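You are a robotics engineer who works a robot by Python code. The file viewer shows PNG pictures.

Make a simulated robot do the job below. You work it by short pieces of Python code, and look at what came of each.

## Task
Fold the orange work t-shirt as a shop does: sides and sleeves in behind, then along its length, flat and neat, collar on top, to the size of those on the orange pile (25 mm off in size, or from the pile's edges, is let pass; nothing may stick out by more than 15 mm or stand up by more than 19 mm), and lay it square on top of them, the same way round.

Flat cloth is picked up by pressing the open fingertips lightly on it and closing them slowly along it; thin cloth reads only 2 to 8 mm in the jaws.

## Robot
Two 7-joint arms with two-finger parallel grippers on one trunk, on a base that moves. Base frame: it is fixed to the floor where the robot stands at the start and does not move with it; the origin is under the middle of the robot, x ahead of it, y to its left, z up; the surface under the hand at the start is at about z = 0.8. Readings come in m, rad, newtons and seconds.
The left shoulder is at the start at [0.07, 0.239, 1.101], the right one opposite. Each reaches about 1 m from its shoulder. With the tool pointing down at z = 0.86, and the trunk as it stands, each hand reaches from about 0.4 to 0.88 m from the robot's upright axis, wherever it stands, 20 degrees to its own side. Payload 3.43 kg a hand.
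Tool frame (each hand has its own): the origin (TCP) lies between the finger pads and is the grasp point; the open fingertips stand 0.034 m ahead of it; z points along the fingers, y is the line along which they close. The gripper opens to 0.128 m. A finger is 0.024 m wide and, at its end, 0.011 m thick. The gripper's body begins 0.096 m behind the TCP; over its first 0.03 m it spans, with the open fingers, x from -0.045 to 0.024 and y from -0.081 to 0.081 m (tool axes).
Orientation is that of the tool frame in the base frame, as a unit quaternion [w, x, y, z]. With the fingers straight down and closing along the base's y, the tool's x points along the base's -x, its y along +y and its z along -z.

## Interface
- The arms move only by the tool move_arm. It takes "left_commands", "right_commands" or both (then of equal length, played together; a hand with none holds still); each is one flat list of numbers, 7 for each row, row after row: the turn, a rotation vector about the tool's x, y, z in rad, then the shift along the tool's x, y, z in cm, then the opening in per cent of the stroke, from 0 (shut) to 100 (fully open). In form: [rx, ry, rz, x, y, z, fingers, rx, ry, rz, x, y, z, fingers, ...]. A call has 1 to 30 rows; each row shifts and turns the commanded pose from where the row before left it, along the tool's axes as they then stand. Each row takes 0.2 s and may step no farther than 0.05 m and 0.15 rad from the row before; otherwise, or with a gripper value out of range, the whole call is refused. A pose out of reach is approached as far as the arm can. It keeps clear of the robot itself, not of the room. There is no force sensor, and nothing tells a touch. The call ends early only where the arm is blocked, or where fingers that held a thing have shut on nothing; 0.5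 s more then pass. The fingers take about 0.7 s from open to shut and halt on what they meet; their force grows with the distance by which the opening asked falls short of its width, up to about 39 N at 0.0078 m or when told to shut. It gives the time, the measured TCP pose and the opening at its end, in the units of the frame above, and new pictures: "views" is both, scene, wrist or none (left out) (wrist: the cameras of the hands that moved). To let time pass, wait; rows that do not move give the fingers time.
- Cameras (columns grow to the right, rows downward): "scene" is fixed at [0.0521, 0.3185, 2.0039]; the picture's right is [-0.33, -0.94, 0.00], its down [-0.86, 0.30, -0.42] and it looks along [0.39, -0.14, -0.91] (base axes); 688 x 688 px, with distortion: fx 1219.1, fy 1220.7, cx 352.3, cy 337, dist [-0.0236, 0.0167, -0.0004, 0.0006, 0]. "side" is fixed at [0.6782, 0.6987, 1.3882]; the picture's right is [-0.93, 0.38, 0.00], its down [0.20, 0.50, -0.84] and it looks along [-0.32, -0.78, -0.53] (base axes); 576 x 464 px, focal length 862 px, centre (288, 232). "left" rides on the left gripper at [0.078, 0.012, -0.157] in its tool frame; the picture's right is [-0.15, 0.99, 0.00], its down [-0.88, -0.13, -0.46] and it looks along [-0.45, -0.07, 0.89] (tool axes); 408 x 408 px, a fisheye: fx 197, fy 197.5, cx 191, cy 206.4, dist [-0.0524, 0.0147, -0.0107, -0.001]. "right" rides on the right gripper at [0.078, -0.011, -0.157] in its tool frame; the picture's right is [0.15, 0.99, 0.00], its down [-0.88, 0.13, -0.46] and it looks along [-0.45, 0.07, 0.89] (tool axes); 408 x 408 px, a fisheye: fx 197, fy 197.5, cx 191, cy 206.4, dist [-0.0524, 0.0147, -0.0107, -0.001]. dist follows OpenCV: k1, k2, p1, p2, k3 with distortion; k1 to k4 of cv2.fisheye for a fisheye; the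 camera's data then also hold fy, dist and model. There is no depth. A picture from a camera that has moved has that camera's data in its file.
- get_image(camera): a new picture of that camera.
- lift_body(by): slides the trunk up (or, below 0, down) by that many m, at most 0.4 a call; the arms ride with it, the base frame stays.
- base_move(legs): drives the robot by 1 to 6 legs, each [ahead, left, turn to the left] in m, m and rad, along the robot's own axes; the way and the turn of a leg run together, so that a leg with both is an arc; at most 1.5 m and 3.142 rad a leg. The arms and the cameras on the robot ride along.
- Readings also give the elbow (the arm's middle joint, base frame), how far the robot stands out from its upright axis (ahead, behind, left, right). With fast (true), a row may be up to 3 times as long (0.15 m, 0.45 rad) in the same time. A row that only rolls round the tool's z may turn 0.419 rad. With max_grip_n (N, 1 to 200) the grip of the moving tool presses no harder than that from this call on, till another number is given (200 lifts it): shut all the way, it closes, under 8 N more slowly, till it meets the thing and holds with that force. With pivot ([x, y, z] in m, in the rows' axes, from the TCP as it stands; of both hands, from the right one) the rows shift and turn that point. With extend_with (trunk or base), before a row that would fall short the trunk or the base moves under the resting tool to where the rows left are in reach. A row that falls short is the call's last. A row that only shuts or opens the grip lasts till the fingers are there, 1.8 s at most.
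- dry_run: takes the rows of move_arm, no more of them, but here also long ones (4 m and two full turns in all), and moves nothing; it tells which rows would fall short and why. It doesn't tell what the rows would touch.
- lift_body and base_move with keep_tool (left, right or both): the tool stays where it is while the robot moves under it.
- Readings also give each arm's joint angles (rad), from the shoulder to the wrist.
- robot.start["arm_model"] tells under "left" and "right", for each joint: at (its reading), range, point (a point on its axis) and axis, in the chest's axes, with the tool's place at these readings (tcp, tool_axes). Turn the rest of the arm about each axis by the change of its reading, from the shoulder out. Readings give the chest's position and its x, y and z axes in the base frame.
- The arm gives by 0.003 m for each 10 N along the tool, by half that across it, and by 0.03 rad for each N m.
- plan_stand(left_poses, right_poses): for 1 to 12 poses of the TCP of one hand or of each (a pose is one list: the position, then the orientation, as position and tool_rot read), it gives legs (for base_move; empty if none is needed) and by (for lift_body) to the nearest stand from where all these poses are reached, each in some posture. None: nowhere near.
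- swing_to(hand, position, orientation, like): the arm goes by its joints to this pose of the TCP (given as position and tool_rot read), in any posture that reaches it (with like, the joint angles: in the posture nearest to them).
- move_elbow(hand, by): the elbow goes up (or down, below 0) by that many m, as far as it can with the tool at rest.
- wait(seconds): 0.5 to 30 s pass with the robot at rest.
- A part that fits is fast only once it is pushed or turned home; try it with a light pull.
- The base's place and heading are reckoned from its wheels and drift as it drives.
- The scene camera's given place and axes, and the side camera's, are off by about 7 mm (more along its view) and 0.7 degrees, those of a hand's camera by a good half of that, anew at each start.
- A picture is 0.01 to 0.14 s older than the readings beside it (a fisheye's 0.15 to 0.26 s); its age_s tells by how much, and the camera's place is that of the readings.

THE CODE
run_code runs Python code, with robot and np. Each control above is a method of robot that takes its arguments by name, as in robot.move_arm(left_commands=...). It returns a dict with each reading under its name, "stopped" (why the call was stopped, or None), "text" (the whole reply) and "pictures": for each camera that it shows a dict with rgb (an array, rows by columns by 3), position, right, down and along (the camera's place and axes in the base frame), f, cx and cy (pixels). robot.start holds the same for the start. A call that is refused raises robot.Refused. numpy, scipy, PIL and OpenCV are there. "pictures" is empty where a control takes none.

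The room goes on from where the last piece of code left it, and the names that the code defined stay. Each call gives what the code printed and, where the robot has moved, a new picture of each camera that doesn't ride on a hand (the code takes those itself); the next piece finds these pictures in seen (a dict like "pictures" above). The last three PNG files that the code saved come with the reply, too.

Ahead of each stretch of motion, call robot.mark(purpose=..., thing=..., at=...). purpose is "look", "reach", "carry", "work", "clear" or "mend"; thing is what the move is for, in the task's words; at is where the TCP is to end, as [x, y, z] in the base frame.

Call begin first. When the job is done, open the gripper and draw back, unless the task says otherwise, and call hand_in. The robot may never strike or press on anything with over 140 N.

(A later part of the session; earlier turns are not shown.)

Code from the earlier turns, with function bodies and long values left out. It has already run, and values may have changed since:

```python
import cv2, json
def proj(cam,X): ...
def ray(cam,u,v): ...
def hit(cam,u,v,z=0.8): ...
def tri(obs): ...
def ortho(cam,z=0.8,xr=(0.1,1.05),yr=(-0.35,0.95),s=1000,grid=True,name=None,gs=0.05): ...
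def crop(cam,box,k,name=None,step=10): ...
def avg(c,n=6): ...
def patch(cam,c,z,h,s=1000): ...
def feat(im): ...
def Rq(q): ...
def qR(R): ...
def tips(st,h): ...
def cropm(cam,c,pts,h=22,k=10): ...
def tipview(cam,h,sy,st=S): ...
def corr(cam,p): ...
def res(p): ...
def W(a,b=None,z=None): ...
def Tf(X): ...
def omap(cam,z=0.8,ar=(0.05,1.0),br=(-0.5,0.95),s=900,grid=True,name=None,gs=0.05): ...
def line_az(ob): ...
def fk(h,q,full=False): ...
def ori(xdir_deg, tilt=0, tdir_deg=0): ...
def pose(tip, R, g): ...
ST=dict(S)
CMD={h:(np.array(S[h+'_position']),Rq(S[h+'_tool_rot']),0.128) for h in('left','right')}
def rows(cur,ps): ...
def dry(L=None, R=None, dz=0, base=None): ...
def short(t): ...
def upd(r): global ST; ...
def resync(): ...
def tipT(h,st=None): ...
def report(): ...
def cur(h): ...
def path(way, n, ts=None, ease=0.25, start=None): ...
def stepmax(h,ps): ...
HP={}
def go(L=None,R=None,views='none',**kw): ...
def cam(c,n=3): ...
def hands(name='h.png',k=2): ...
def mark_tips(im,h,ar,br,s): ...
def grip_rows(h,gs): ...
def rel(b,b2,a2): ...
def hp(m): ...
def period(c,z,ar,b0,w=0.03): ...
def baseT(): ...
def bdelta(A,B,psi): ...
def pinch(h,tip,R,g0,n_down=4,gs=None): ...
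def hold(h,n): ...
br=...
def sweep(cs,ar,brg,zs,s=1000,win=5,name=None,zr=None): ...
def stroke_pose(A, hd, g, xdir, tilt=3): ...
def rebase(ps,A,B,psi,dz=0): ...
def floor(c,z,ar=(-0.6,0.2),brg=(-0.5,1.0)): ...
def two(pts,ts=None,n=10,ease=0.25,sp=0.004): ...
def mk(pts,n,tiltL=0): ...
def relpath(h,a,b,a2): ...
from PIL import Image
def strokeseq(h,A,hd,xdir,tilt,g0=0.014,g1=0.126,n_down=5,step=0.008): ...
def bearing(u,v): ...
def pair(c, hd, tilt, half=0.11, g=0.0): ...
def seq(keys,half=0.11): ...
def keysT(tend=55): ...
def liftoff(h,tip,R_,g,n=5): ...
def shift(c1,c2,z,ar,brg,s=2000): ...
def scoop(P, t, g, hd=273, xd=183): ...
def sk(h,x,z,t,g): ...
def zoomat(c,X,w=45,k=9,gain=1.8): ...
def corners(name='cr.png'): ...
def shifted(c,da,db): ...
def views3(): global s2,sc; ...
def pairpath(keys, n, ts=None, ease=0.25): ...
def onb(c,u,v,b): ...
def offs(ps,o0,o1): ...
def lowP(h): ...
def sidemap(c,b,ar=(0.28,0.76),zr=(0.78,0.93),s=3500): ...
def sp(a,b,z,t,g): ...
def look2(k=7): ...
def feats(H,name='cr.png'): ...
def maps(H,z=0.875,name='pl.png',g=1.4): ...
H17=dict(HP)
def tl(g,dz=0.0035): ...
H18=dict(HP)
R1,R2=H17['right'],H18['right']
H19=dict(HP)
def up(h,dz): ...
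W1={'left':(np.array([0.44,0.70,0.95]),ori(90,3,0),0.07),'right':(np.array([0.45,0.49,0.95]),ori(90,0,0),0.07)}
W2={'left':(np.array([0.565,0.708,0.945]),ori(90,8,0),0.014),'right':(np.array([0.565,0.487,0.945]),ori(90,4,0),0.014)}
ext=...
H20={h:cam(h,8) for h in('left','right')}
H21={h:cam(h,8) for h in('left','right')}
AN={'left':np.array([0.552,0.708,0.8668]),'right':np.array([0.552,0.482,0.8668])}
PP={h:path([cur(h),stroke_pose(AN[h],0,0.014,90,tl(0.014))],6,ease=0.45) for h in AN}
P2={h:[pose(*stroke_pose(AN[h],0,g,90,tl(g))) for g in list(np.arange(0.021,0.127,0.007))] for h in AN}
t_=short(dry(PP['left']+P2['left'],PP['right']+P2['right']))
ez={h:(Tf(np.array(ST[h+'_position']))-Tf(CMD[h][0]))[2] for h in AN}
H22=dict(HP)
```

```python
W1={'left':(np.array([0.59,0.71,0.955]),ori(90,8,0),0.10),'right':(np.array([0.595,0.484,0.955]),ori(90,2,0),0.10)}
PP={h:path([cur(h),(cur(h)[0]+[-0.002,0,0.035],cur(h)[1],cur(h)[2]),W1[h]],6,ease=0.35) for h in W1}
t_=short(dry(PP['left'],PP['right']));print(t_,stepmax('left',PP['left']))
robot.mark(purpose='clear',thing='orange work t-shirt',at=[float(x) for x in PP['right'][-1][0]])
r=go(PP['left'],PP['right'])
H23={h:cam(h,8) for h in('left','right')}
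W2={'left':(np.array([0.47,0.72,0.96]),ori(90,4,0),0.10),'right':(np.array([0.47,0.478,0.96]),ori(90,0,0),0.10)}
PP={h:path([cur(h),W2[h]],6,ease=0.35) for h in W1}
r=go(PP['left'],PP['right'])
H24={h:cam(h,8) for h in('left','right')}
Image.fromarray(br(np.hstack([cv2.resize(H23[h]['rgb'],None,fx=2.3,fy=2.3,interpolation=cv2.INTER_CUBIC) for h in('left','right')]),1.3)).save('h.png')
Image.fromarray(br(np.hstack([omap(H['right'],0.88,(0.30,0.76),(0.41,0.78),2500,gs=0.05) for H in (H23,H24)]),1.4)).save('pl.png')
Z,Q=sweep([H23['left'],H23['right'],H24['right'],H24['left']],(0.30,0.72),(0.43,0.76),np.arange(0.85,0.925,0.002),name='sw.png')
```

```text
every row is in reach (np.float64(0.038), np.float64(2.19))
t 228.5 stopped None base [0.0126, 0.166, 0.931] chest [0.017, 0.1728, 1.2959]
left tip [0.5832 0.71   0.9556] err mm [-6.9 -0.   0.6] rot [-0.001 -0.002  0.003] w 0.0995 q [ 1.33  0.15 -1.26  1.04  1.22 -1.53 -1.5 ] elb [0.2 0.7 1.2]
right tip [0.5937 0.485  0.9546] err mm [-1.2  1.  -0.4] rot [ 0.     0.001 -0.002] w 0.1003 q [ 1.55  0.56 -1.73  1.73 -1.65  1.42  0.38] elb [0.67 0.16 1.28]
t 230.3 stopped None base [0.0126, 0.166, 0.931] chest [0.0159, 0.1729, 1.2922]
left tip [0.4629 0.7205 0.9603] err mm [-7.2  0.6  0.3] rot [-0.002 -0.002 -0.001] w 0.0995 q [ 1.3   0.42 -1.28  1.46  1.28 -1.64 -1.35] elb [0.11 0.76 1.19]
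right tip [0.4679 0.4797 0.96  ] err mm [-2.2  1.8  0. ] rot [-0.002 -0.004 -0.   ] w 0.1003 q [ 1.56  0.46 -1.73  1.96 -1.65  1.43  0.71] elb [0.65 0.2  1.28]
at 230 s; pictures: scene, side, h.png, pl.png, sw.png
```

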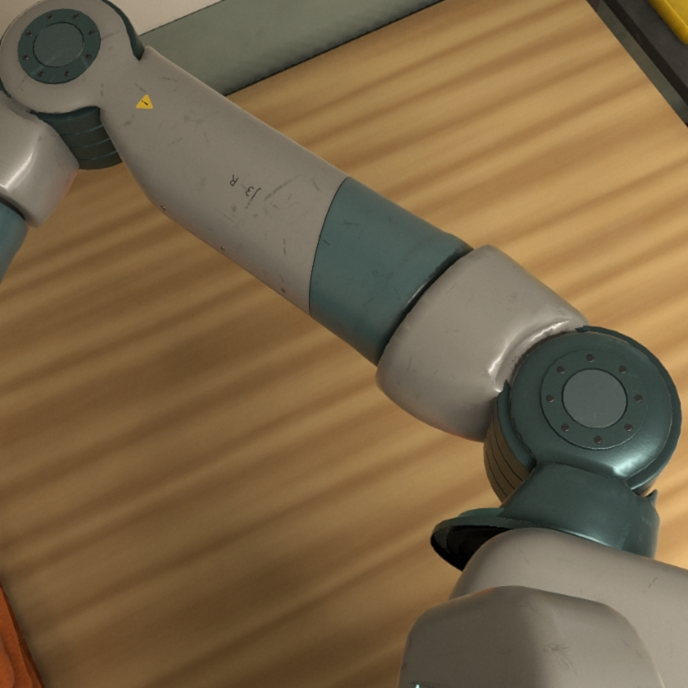

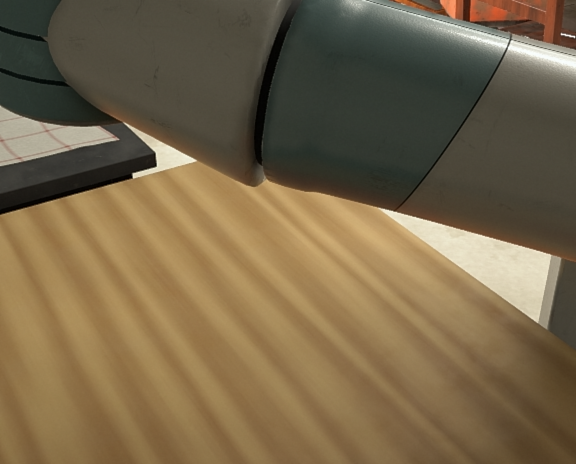

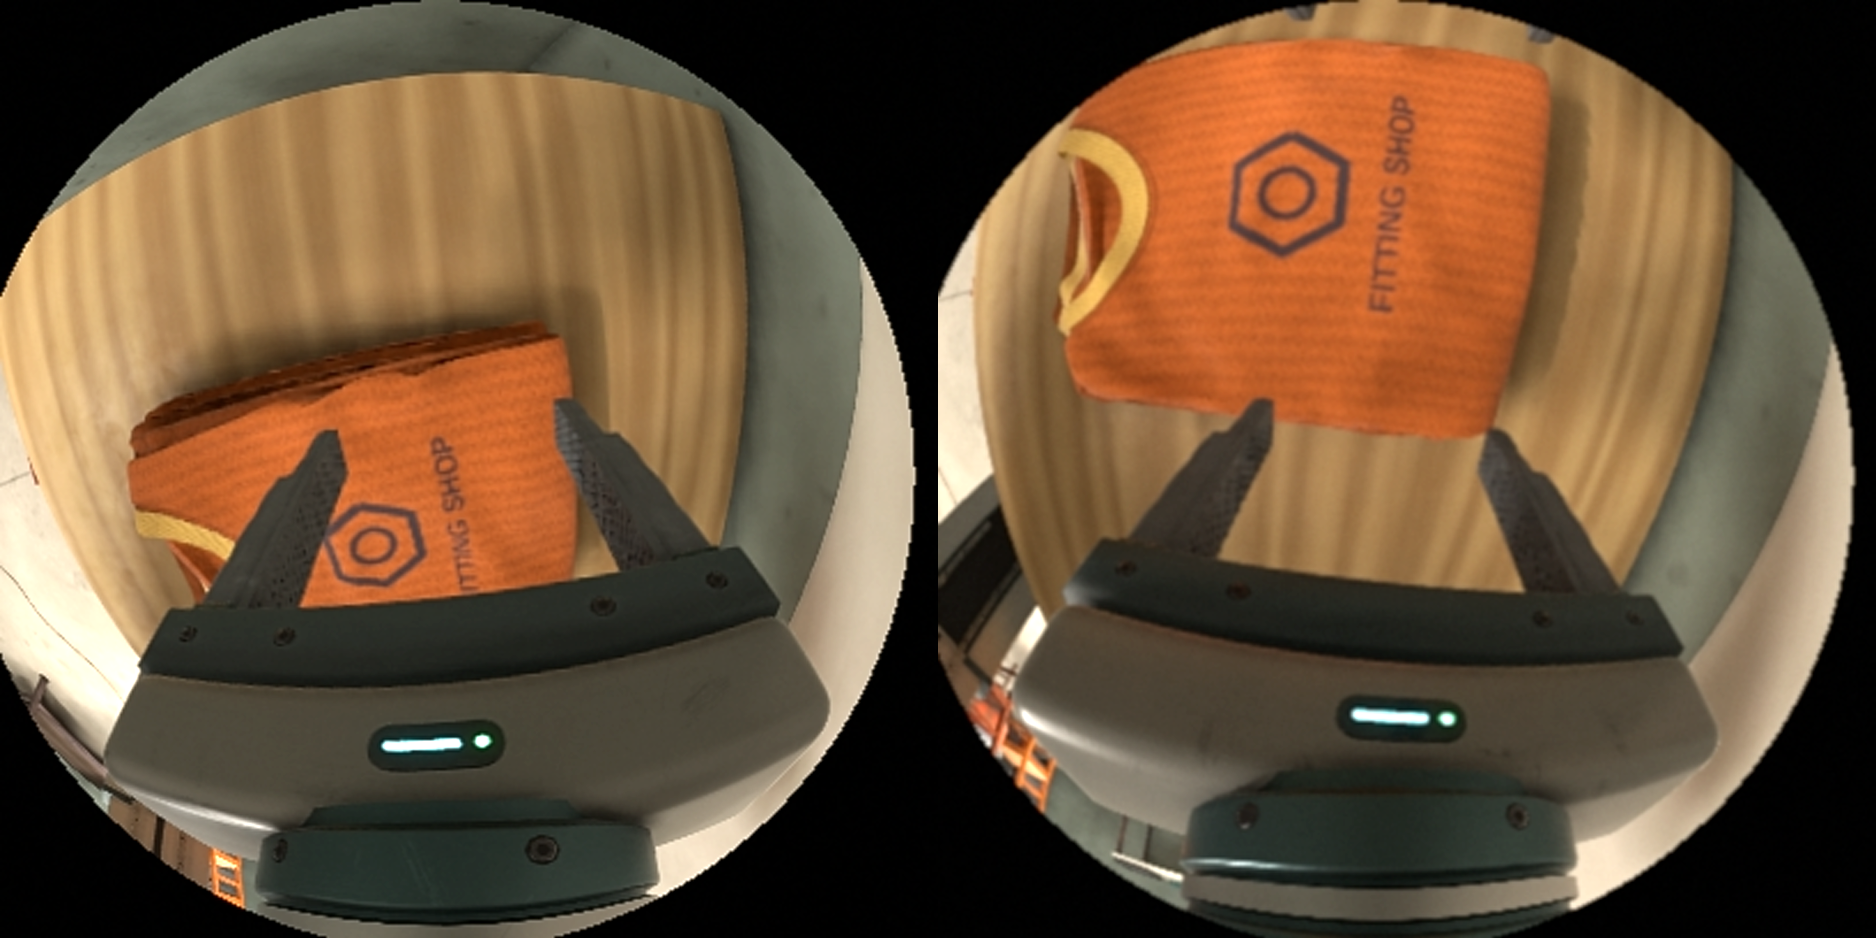

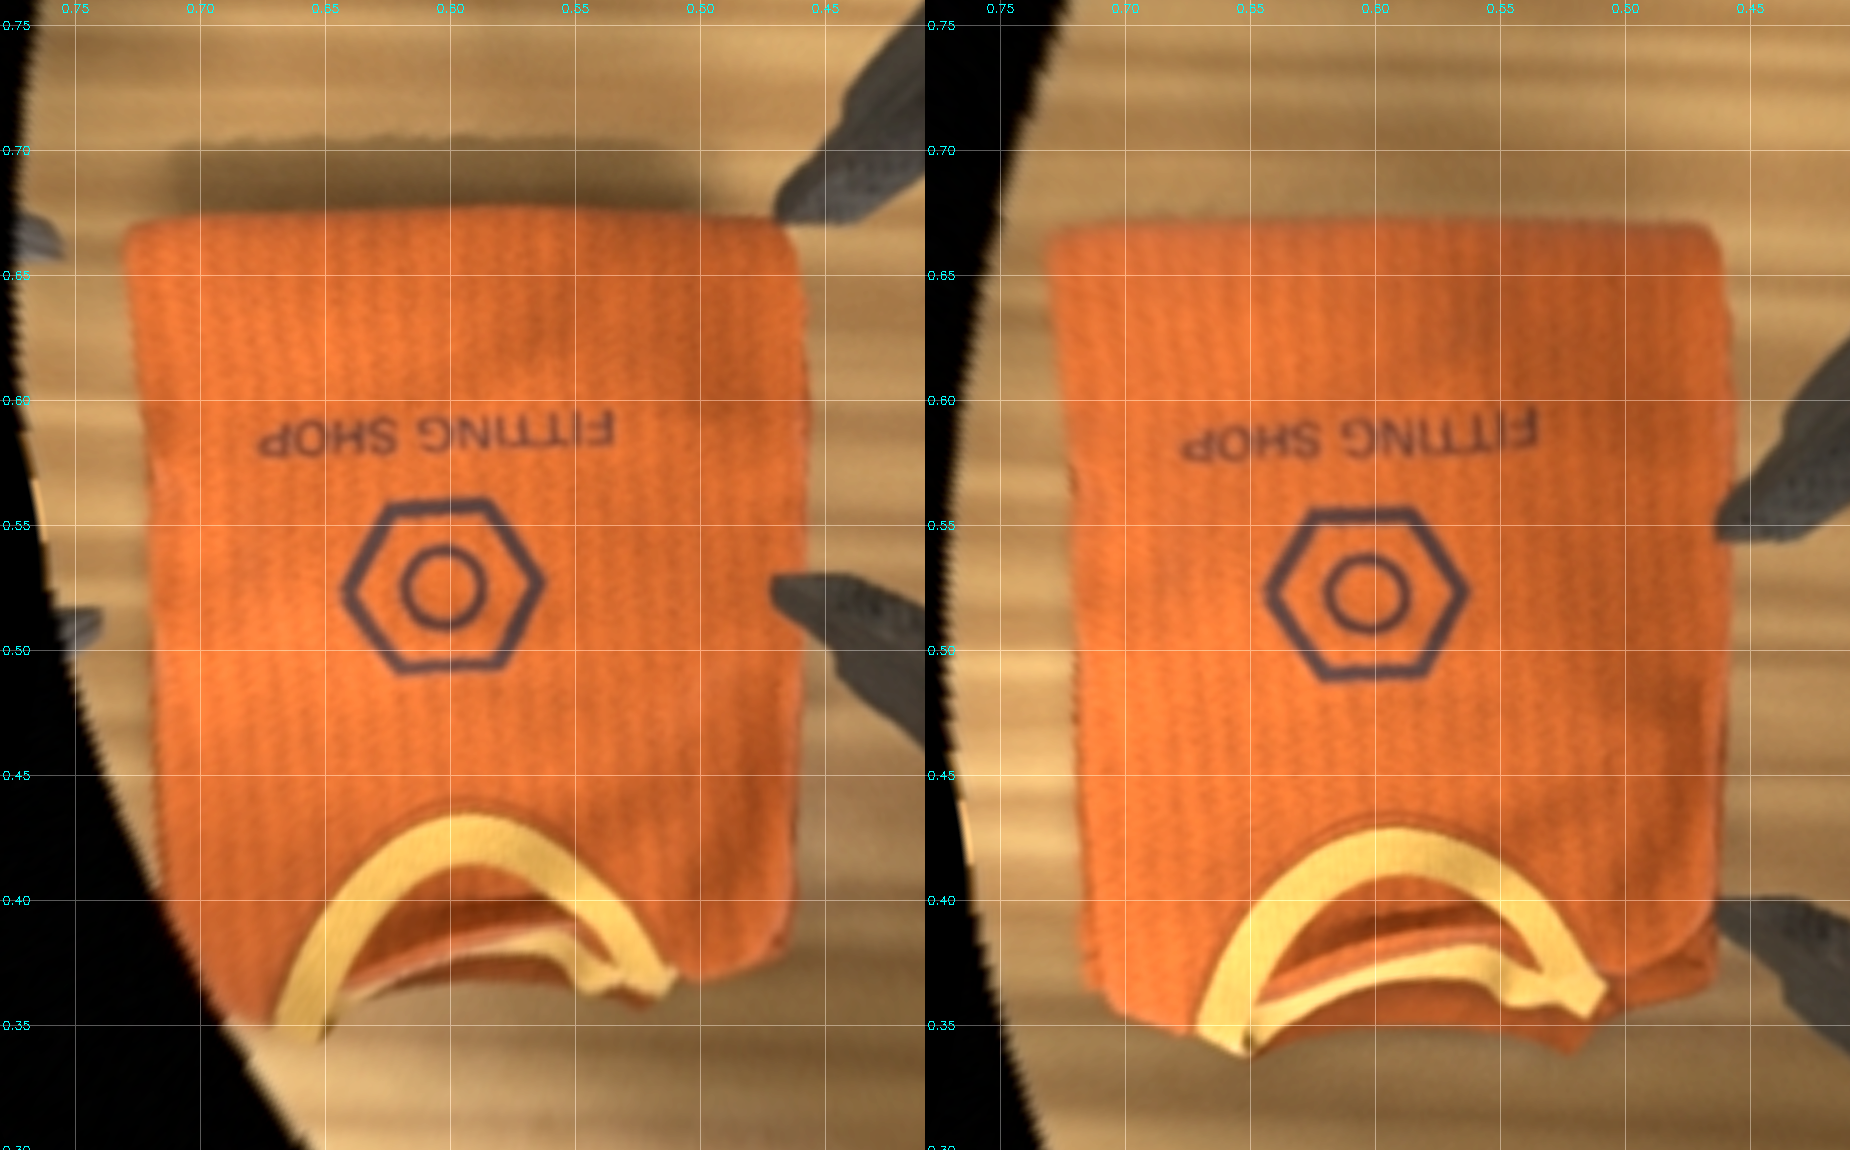

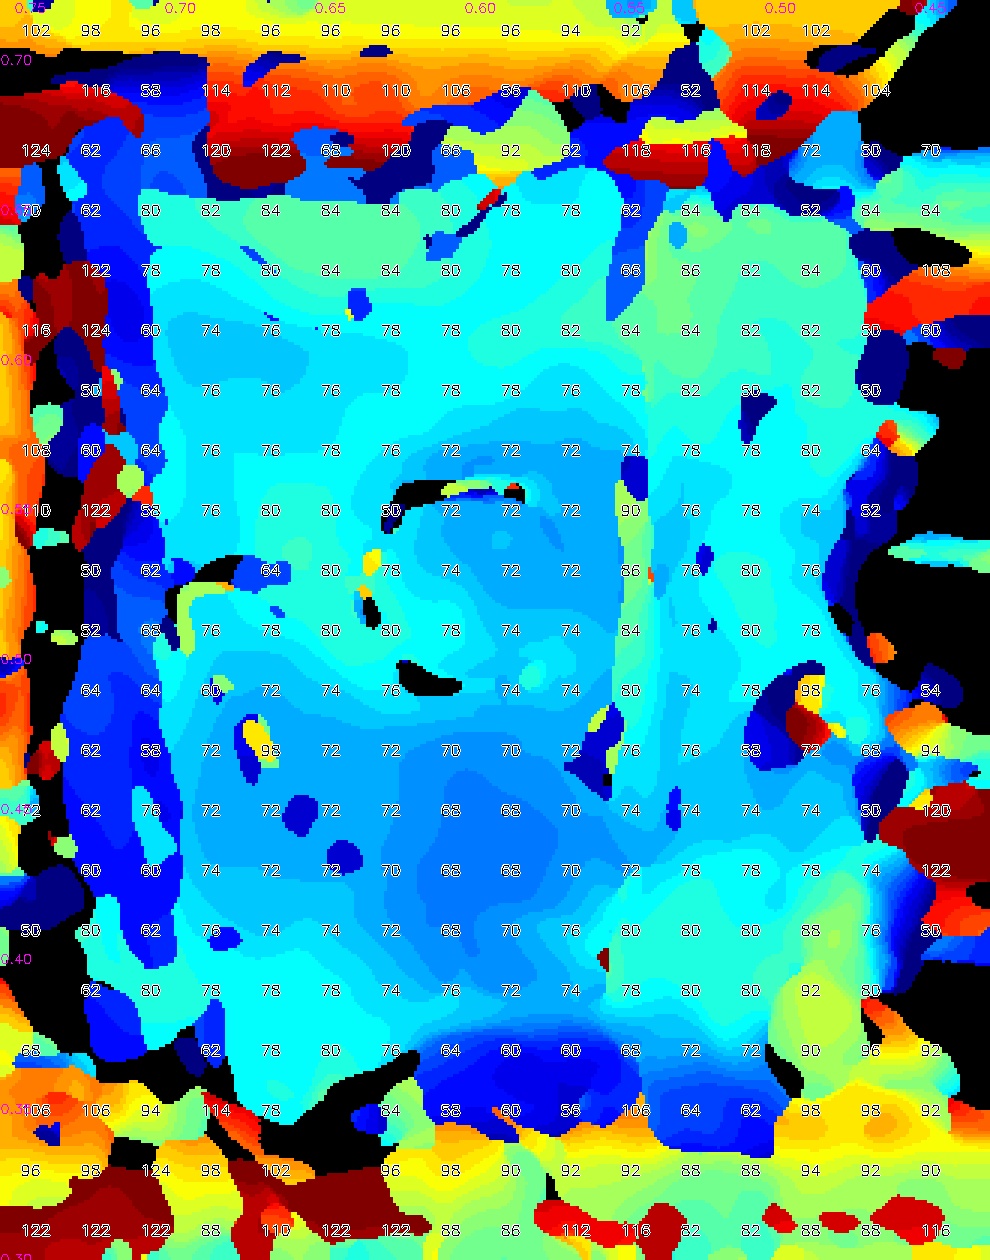

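```python
CMD['left']=(np.array(ST['left_position']),Rq(ST['left_tool_rot']),CMD['left'][2])
A=np.array([0.474,0.4765,0.8668])
P1=path([cur('right'),stroke_pose(A+[0,0,0.035],180,0.02,90,4),stroke_pose(A,180,0.014,90,tl(0.014,0.003))],7,ease=0.45)
P2=[pose(*stroke_pose(A,180,g,90,tl(g,0.003))) for g in list(np.arange(0.021,0.127,0.007))]
t_=short(dry(None,P1+P2));print(t_,stepmax('right',P1))
if 'every row' in t_:
    robot.mark(purpose='work',thing='orange work t-shirt right shoulder',at=[float(x) for x in P2[-1][0]])
    r=go(None,P1)
    ez=(Tf(np.array(ST['right_position']))-Tf(CMD['right'][0]))[2];print(ez)
    if 0.0005<ez<0.0045: r=go(None,P2)
for h in('left','right'): HP[h]=cam(h,8)
H25=dict(HP)
Image.fromarray(br(np.hstack([cv2.resize(HP[h]['rgb'],None,fx=2.3,fy=2.3,interpolation=cv2.INTER_CUBIC) for h in('left','right')]),1.3)).save('h.png')
maps(H25)
```

```text
every row is in reach (np.float64(0.025), np.float64(2.05))
t 232.2 stopped None base [0.0126, 0.166, 0.931] chest [0.0154, 0.1727, 1.3012]
left tip [0.4623 0.7206 0.9605] err mm [-0.6  0.1  0.2] rot [0. 0. 0.] w 0.0995 q [ 1.28  0.42 -1.28  1.46  1.27 -1.63 -1.35] elb [0.1  0.76 1.2 ]
right tip [0.4593 0.478  0.8695] err mm [-2.4  1.6  1.4] rot [-0.002 -0.004  0.   ] w 0.0141 q [ 1.38  0.47 -1.77  1.86 -1.73  1.3   0.61] elb [0.65 0.19 1.22]
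0.0013796497666330731
t 236.0 stopped None base [0.0126, 0.166, 0.931] chest [0.0157, 0.173, 1.3006]
left tip [0.4626 0.7207 0.9602] err mm [-0.3  0.1 -0.1] rot [0. 0. 0.] w 0.0995 q [ 1.29  0.41 -1.28  1.46  1.27 -1.63 -1.35] elb [0.11 0.76 1.2 ]
right tip [0.4049 0.4781 0.8696] err mm [-1.1  1.6  0.6] rot [-0.001 -0.012 -0.   ] w 0.1265 q [ 1.39  0.36 -1.8   1.96 -1.84  1.35  0.84] elb [0.63 0.23 1.22]
at 236 s; pictures: scene, side, h.png, pl.png
```

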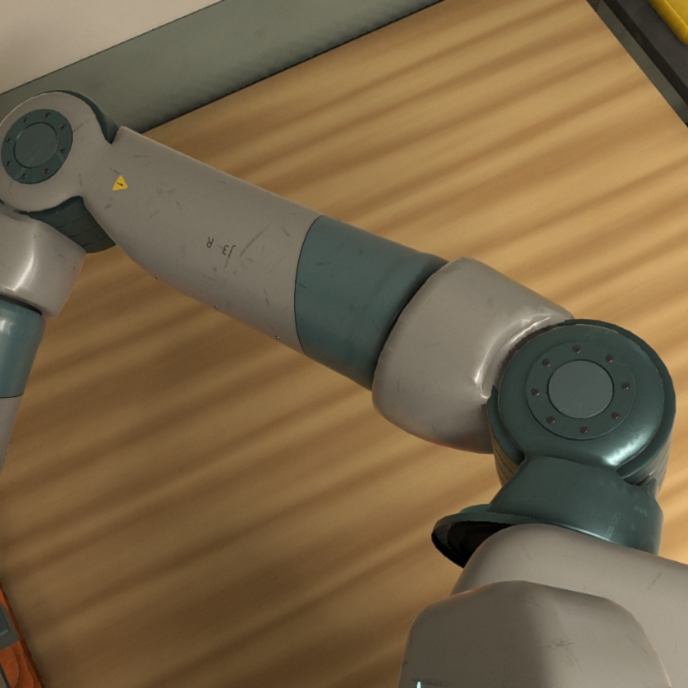

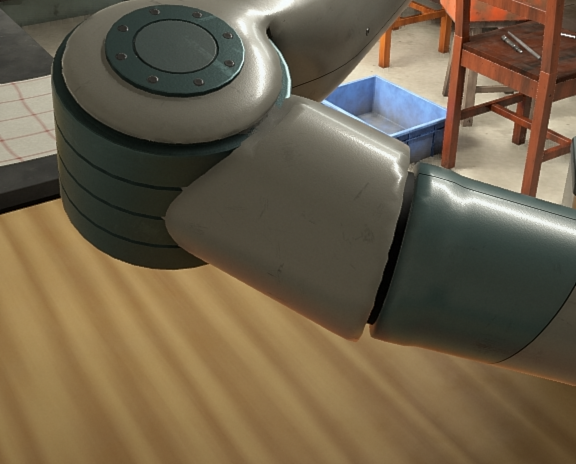

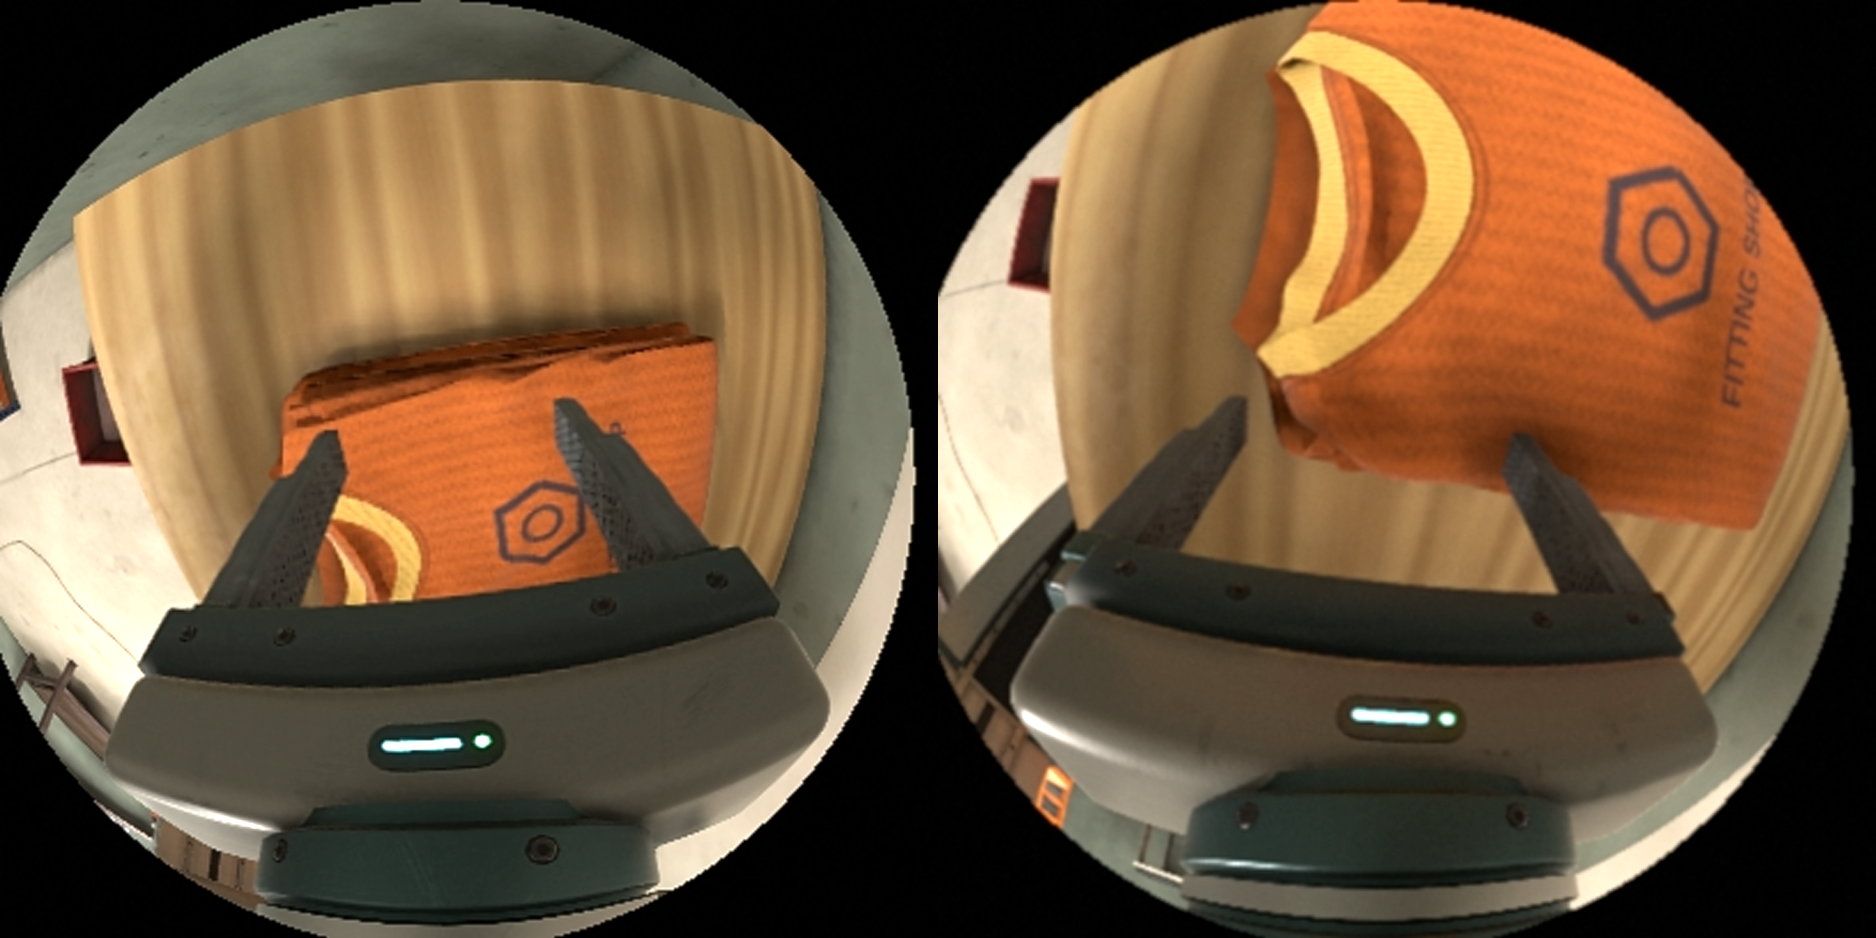

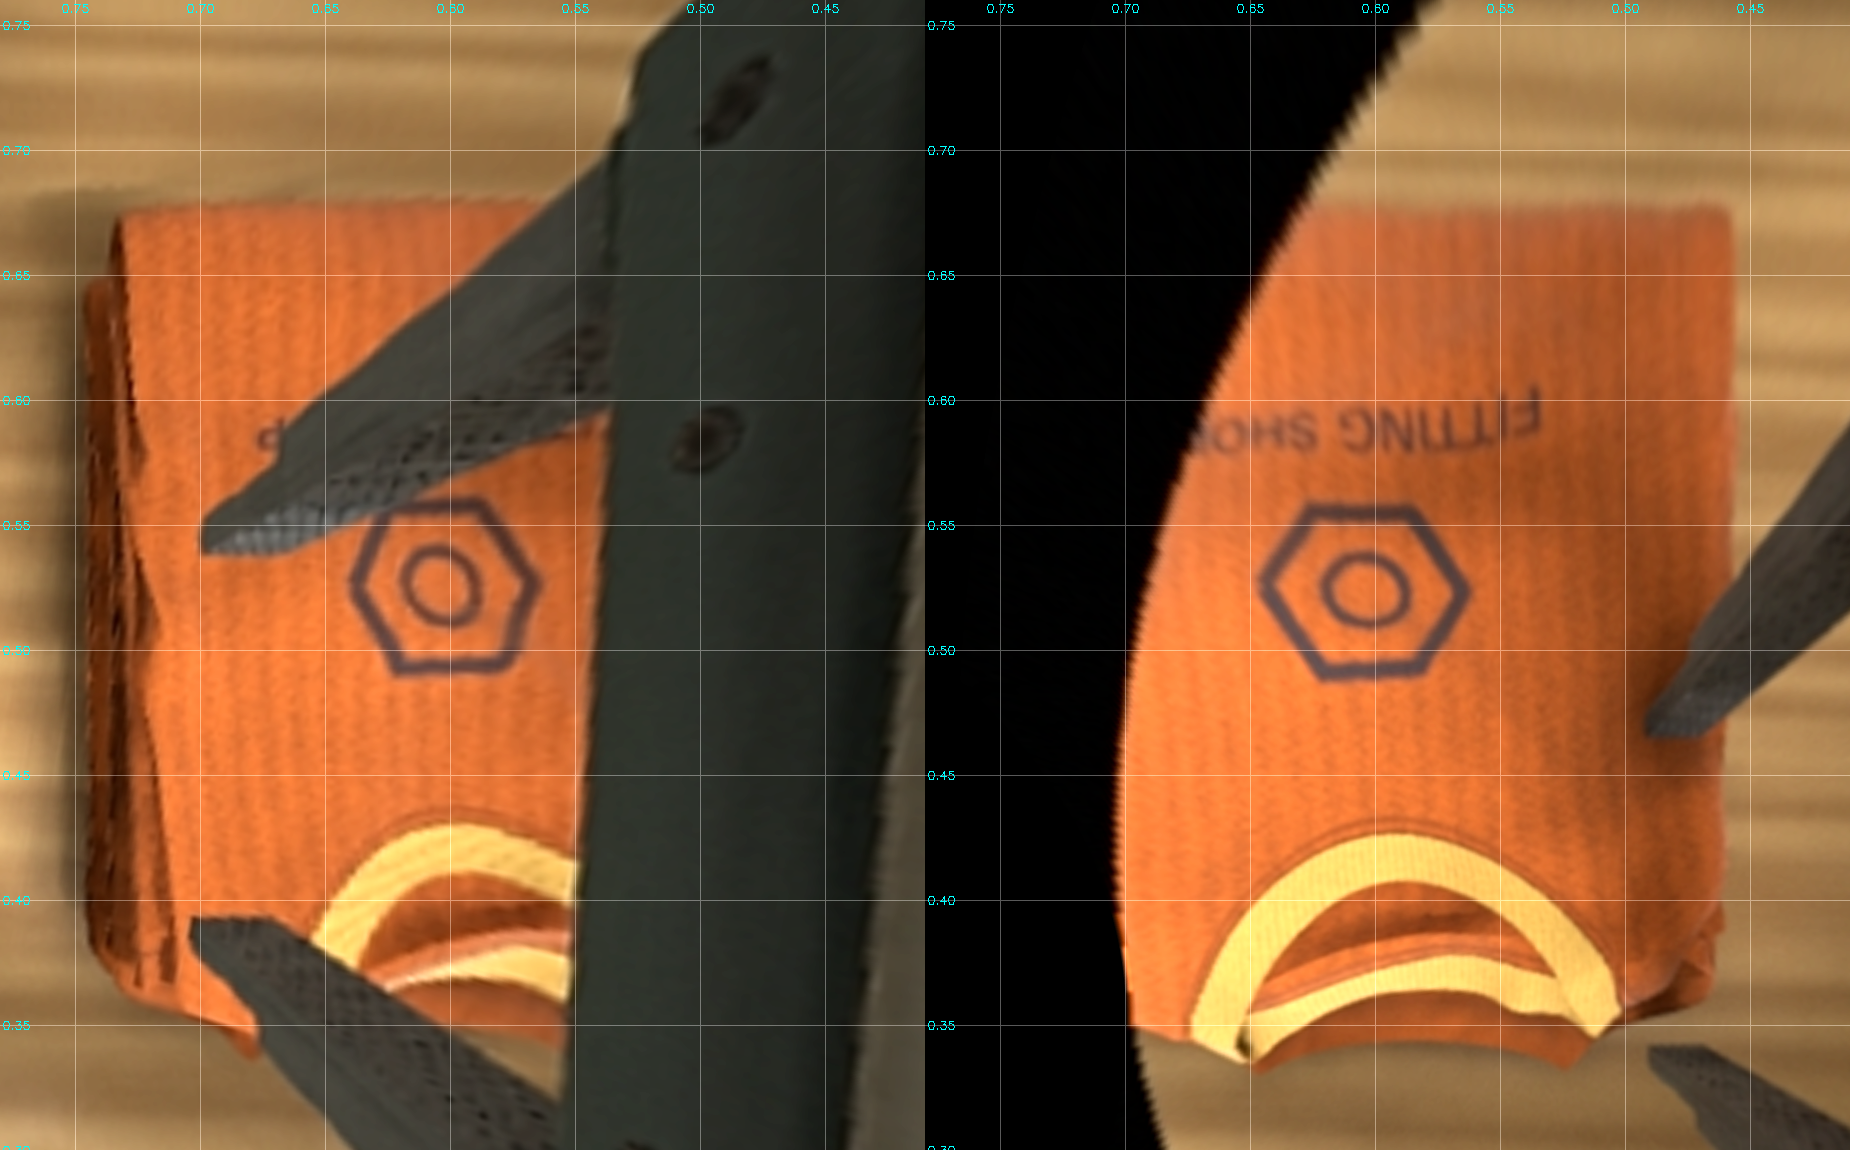

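```python
report()
c=cur('right')
P1=path([c,(c[0]+[0,0,0.035],c[1],c[2]),(np.array([0.395,0.478,0.955]),ori(90,2,0),0.126)],6,ease=0.35)
t_=short(dry(None,P1));print(t_,stepmax('right',P1))
if 'every row' in t_:
    robot.mark(purpose='clear',thing='orange work t-shirt',at=[float(x) for x in P1[-1][0]])
    r=go(None,P1)
    H26={h:cam(h,8) for h in('left','right')}
    c=cur('right')
    P2=path([c,(np.array([0.375,0.478,0.985]),ori(90,18,0),0.126)],5,ease=0.35)
    print(short(dry(None,P2)))
    r=go(None,P2)
    H27={h:cam(h,8) for h in('left','right')}
    Image.fromarray(br(np.hstack([cv2.resize(H['right']['rgb'],None,fx=2.3,fy=2.3,interpolation=cv2.INTER_CUBIC) for H in(H26,H27)]),1.3)).save('h.png')
    Image.fromarray(br(np.hstack([omap(H['right'],0.878,(0.30,0.76),(0.41,0.78),2500,gs=0.05) for H in (H26,H27)]),1.4)).save('pl.png')
    Z,Q=sweep([H26['left'],H26['right'],H27['right']],(0.30,0.72),(0.43,0.76),np.arange(0.85,0.925,0.002),name='sw.png')
```

```text
t 236.0 stopped None base [0.0126, 0.166, 0.931] chest [0.0157, 0.173, 1.3006]
left tip [0.4626 0.7207 0.9602] err mm [-0.3  0.1 -0.1] rot [0. 0. 0.] w 0.0995 q [ 1.29  0.41 -1.28  1.46  1.27 -1.63 -1.35] elb [0.11 0.76 1.2 ]
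right tip [0.4049 0.4781 0.8696] err mm [-1.1  1.6  0.6] rot [-0.001 -0.012 -0.   ] w 0.1265 q [ 1.39  0.36 -1.8   1.96 -1.84  1.35  0.84] elb [0.63 0.23 1.22]
every row is in reach (np.float64(0.026), np.float64(2.02))
t 238.5 stopped None base [0.0126, 0.166, 0.931] chest [0.0155, 0.1732, 1.2999]
left tip [0.4625 0.7209 0.9602] err mm [-0.4  0.4 -0.1] rot [0. 0. 0.] w 0.0995 q [ 1.29  0.42 -1.28  1.46  1.27 -1.63 -1.35] elb [0.11 0.76 1.2 ]
right tip [0.3931 0.4796 0.9547] err mm [-2.1  1.6 -0.3] rot [-0.002 -0.006 -0.   ] w 0.1262 q [ 1.53  0.32 -1.74  2.05 -1.72  1.46  0.95] elb [0.63 0.25 1.28]
every row is in reach
t 239.9 stopped None base [0.0126, 0.166, 0.931] chest [0.0147, 0.1735, 1.2999]
left tip [0.4621 0.7212 0.9601] err mm [-0.9  0.8 -0.2] rot [-0.002 -0.001 -0.   ] w 0.0995 q [ 1.29  0.41 -1.28  1.46  1.27 -1.63 -1.35] elb [0.11 0.76 1.2 ]
right tip [0.3726 0.4799 0.9843] err mm [-2.4  1.9 -0.7] rot [-0.001 -0.002  0.   ] w 0.1262 q [ 1.62  0.12 -1.79  2.11 -1.76  1.66  1.2 ] elb [0.58 0.32 1.32]
at 240 s; pictures: scene, side, h.png, pl.png, sw.png
```

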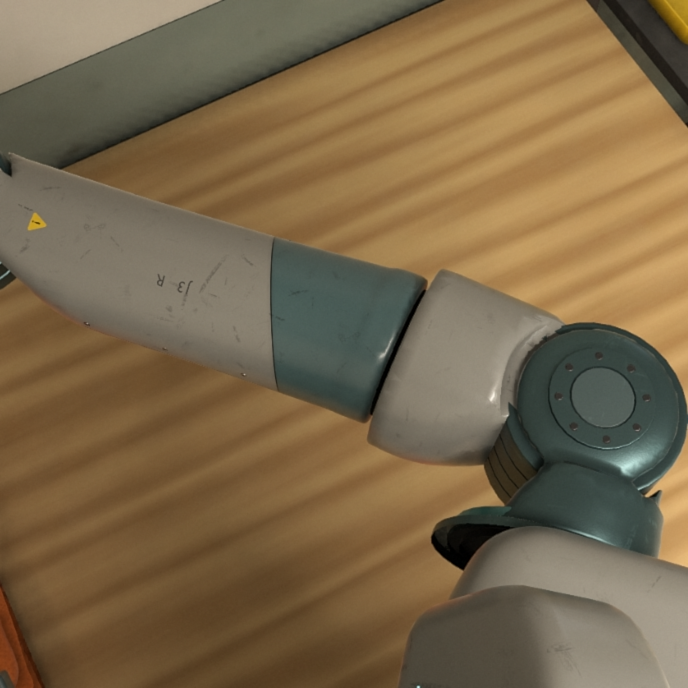

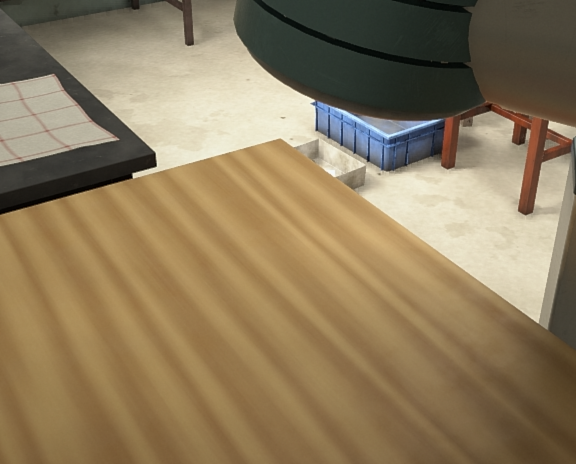

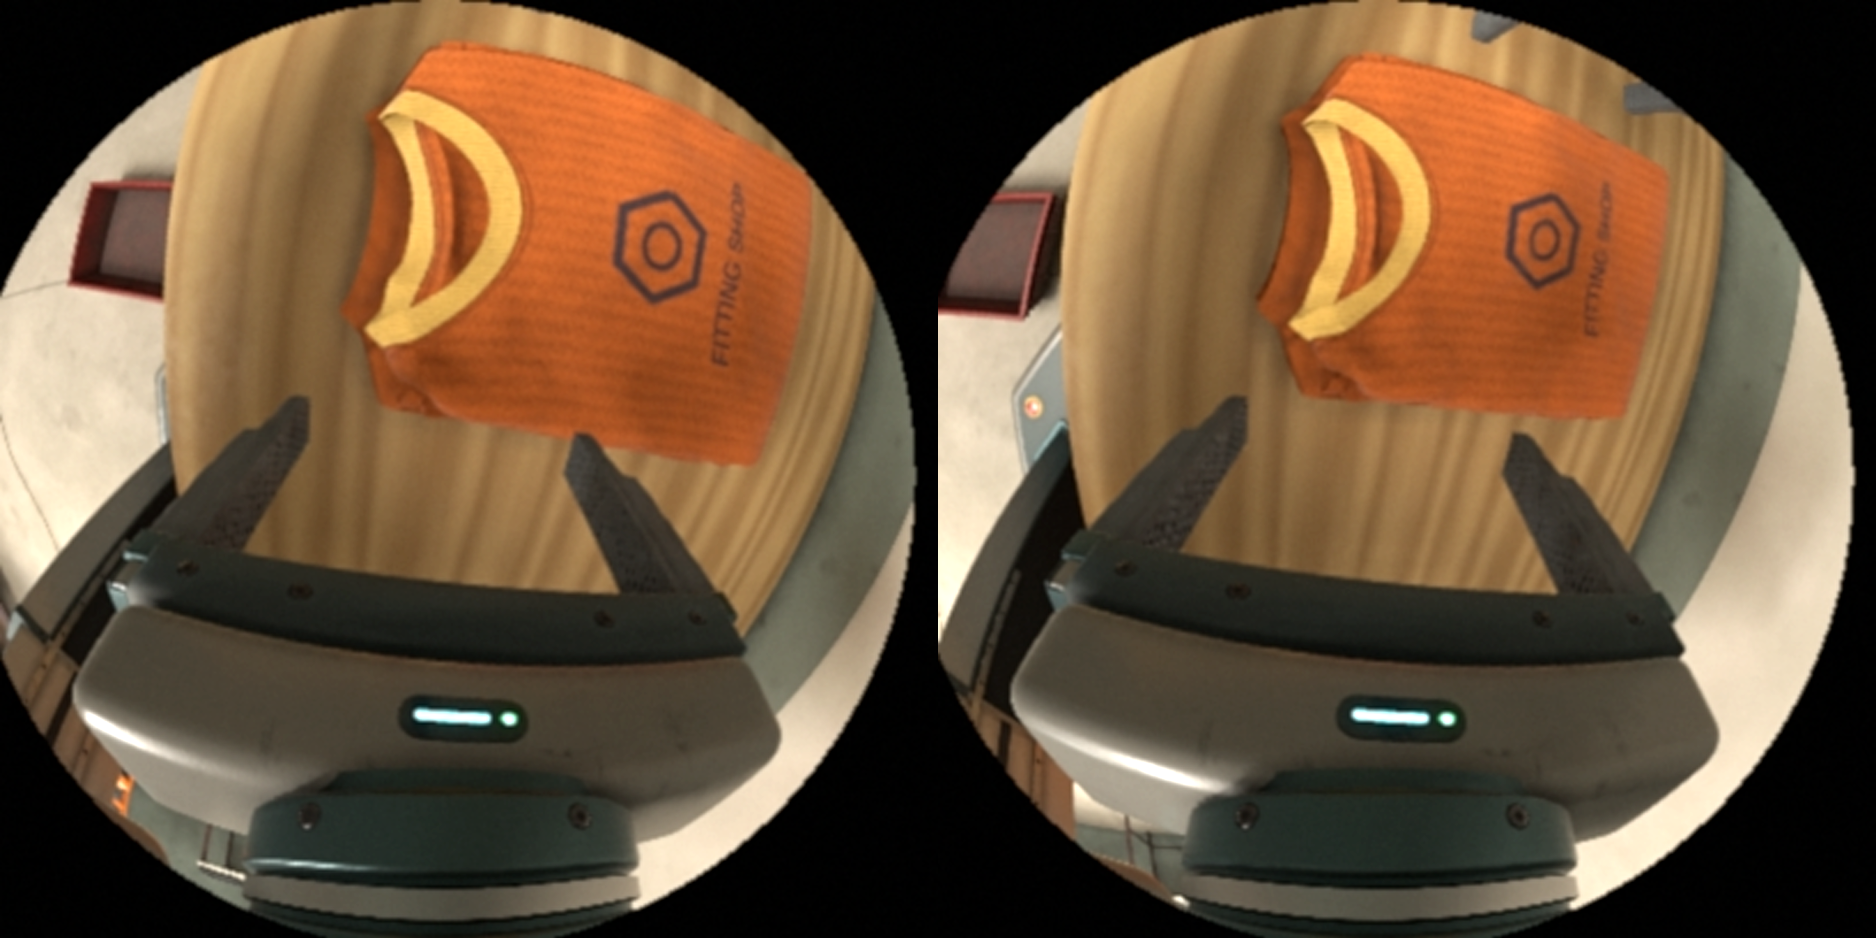

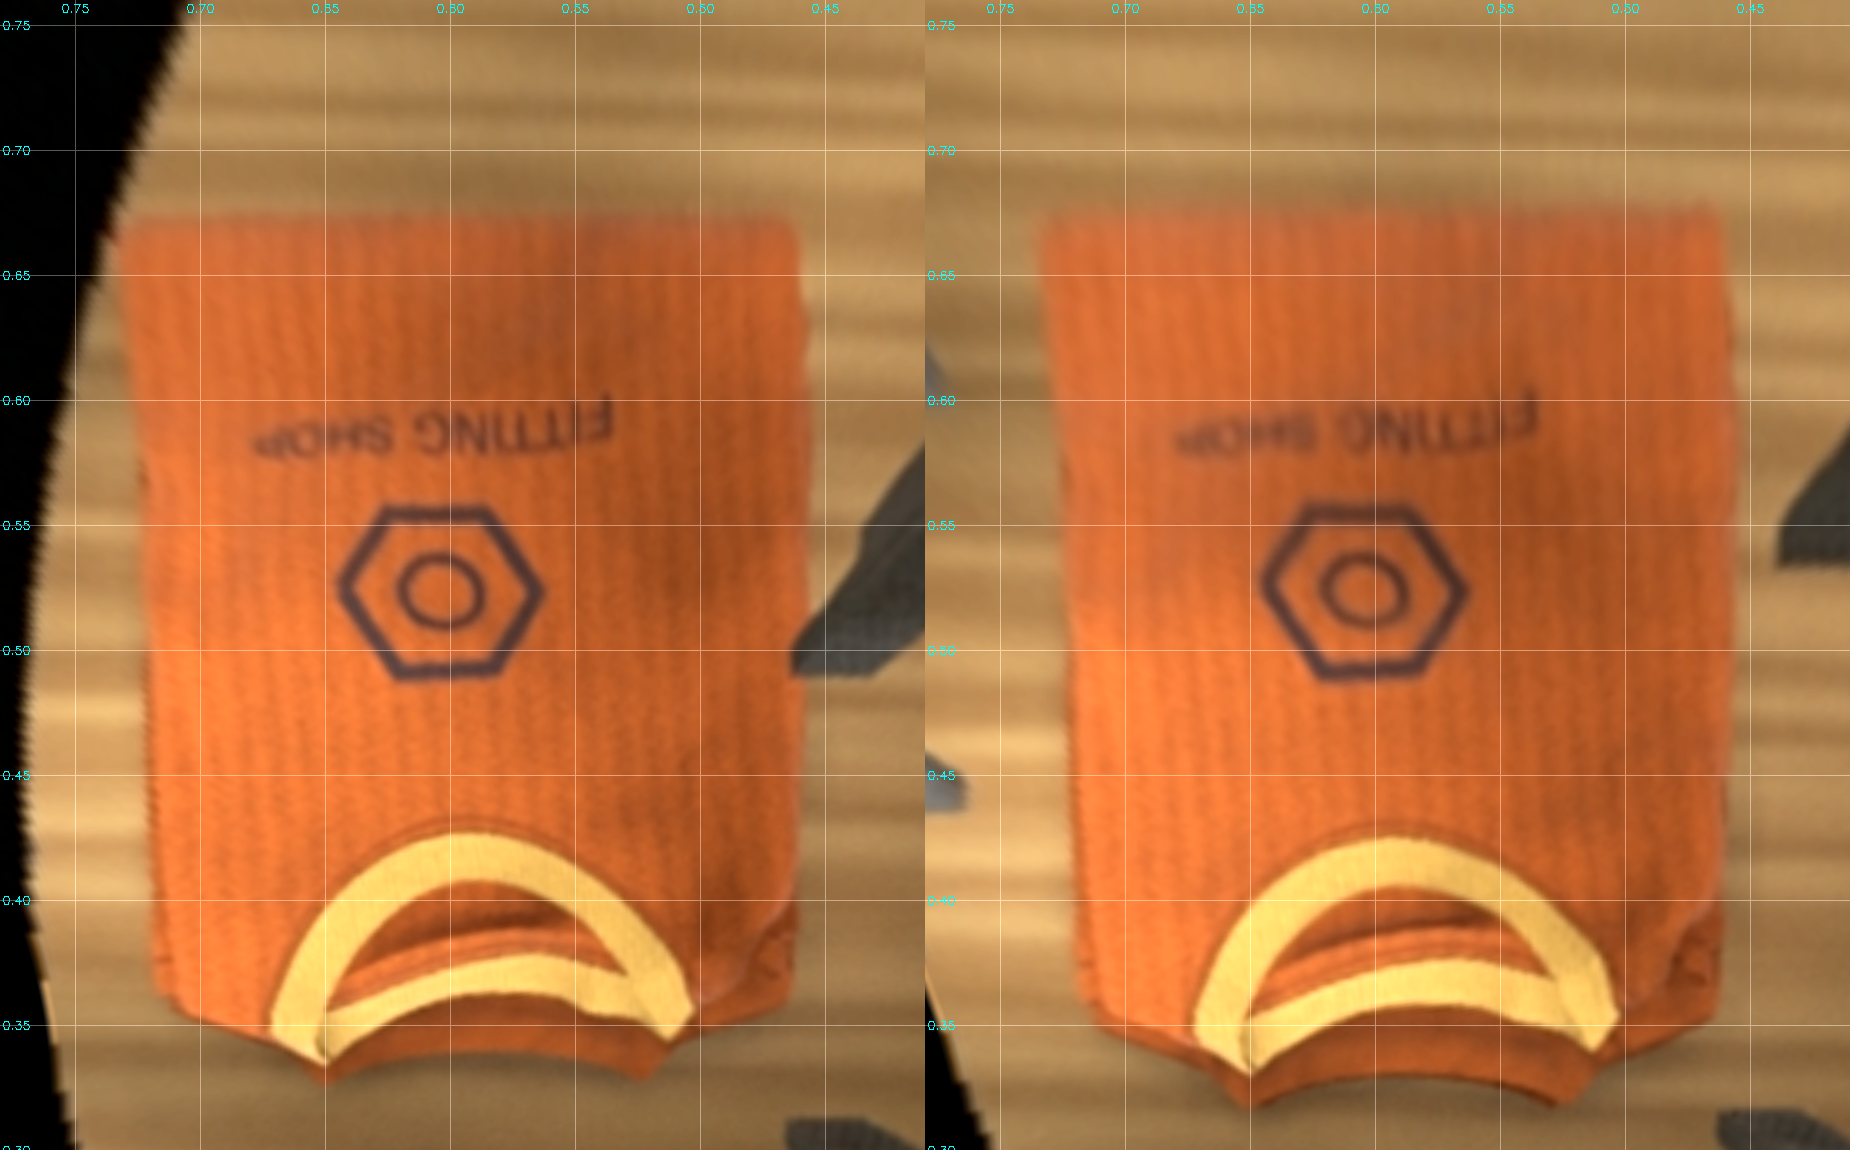

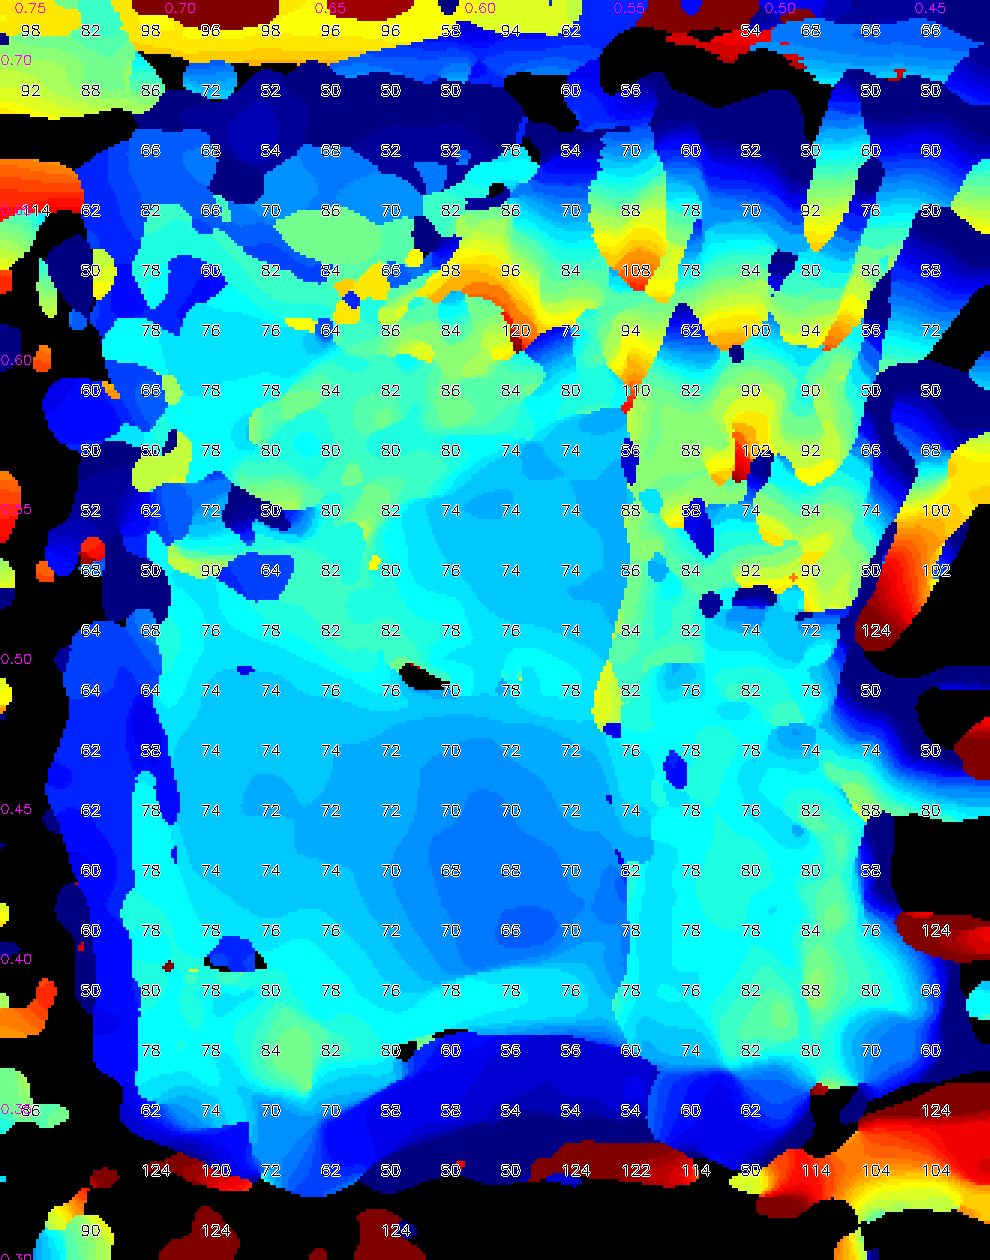

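```python
ims=[]
for H,z in((H25,0.875),(H26,0.875),(H27,0.875)):
    ims.append(omap(H['right'],z,(0.31,0.45),(0.44,0.55),6000,gs=0.01))
Image.fromarray(br(np.hstack(ims),1.9)).save('pl.png')
sc=cam('scene',6);d=dict(sc);d['rgb']=br(sc['rgb'],1.9);crop(d,(0,568,80,688),9,'sc.png')
d=dict(H26['right']);d['rgb']=br(d['rgb'],1.9);a=crop(d,(140,125,215,195),12)
d=dict(H27['right']);d['rgb']=br(d['rgb'],1.9);b=crop(d,(130,120,205,190),12)
Image.fromarray(np.hstack([a,b])).save('cr.png')
for H in(H25,H26,H27): print(Tf(H['right']['position']))
```

```text
[0.39640298 0.55718258 1.06565423]
[0.37300772 0.5588086  1.14992005]
[0.29981569 0.55923551 1.16669084]
at 240 s; pictures: pl.png, sc.png, cr.png
```

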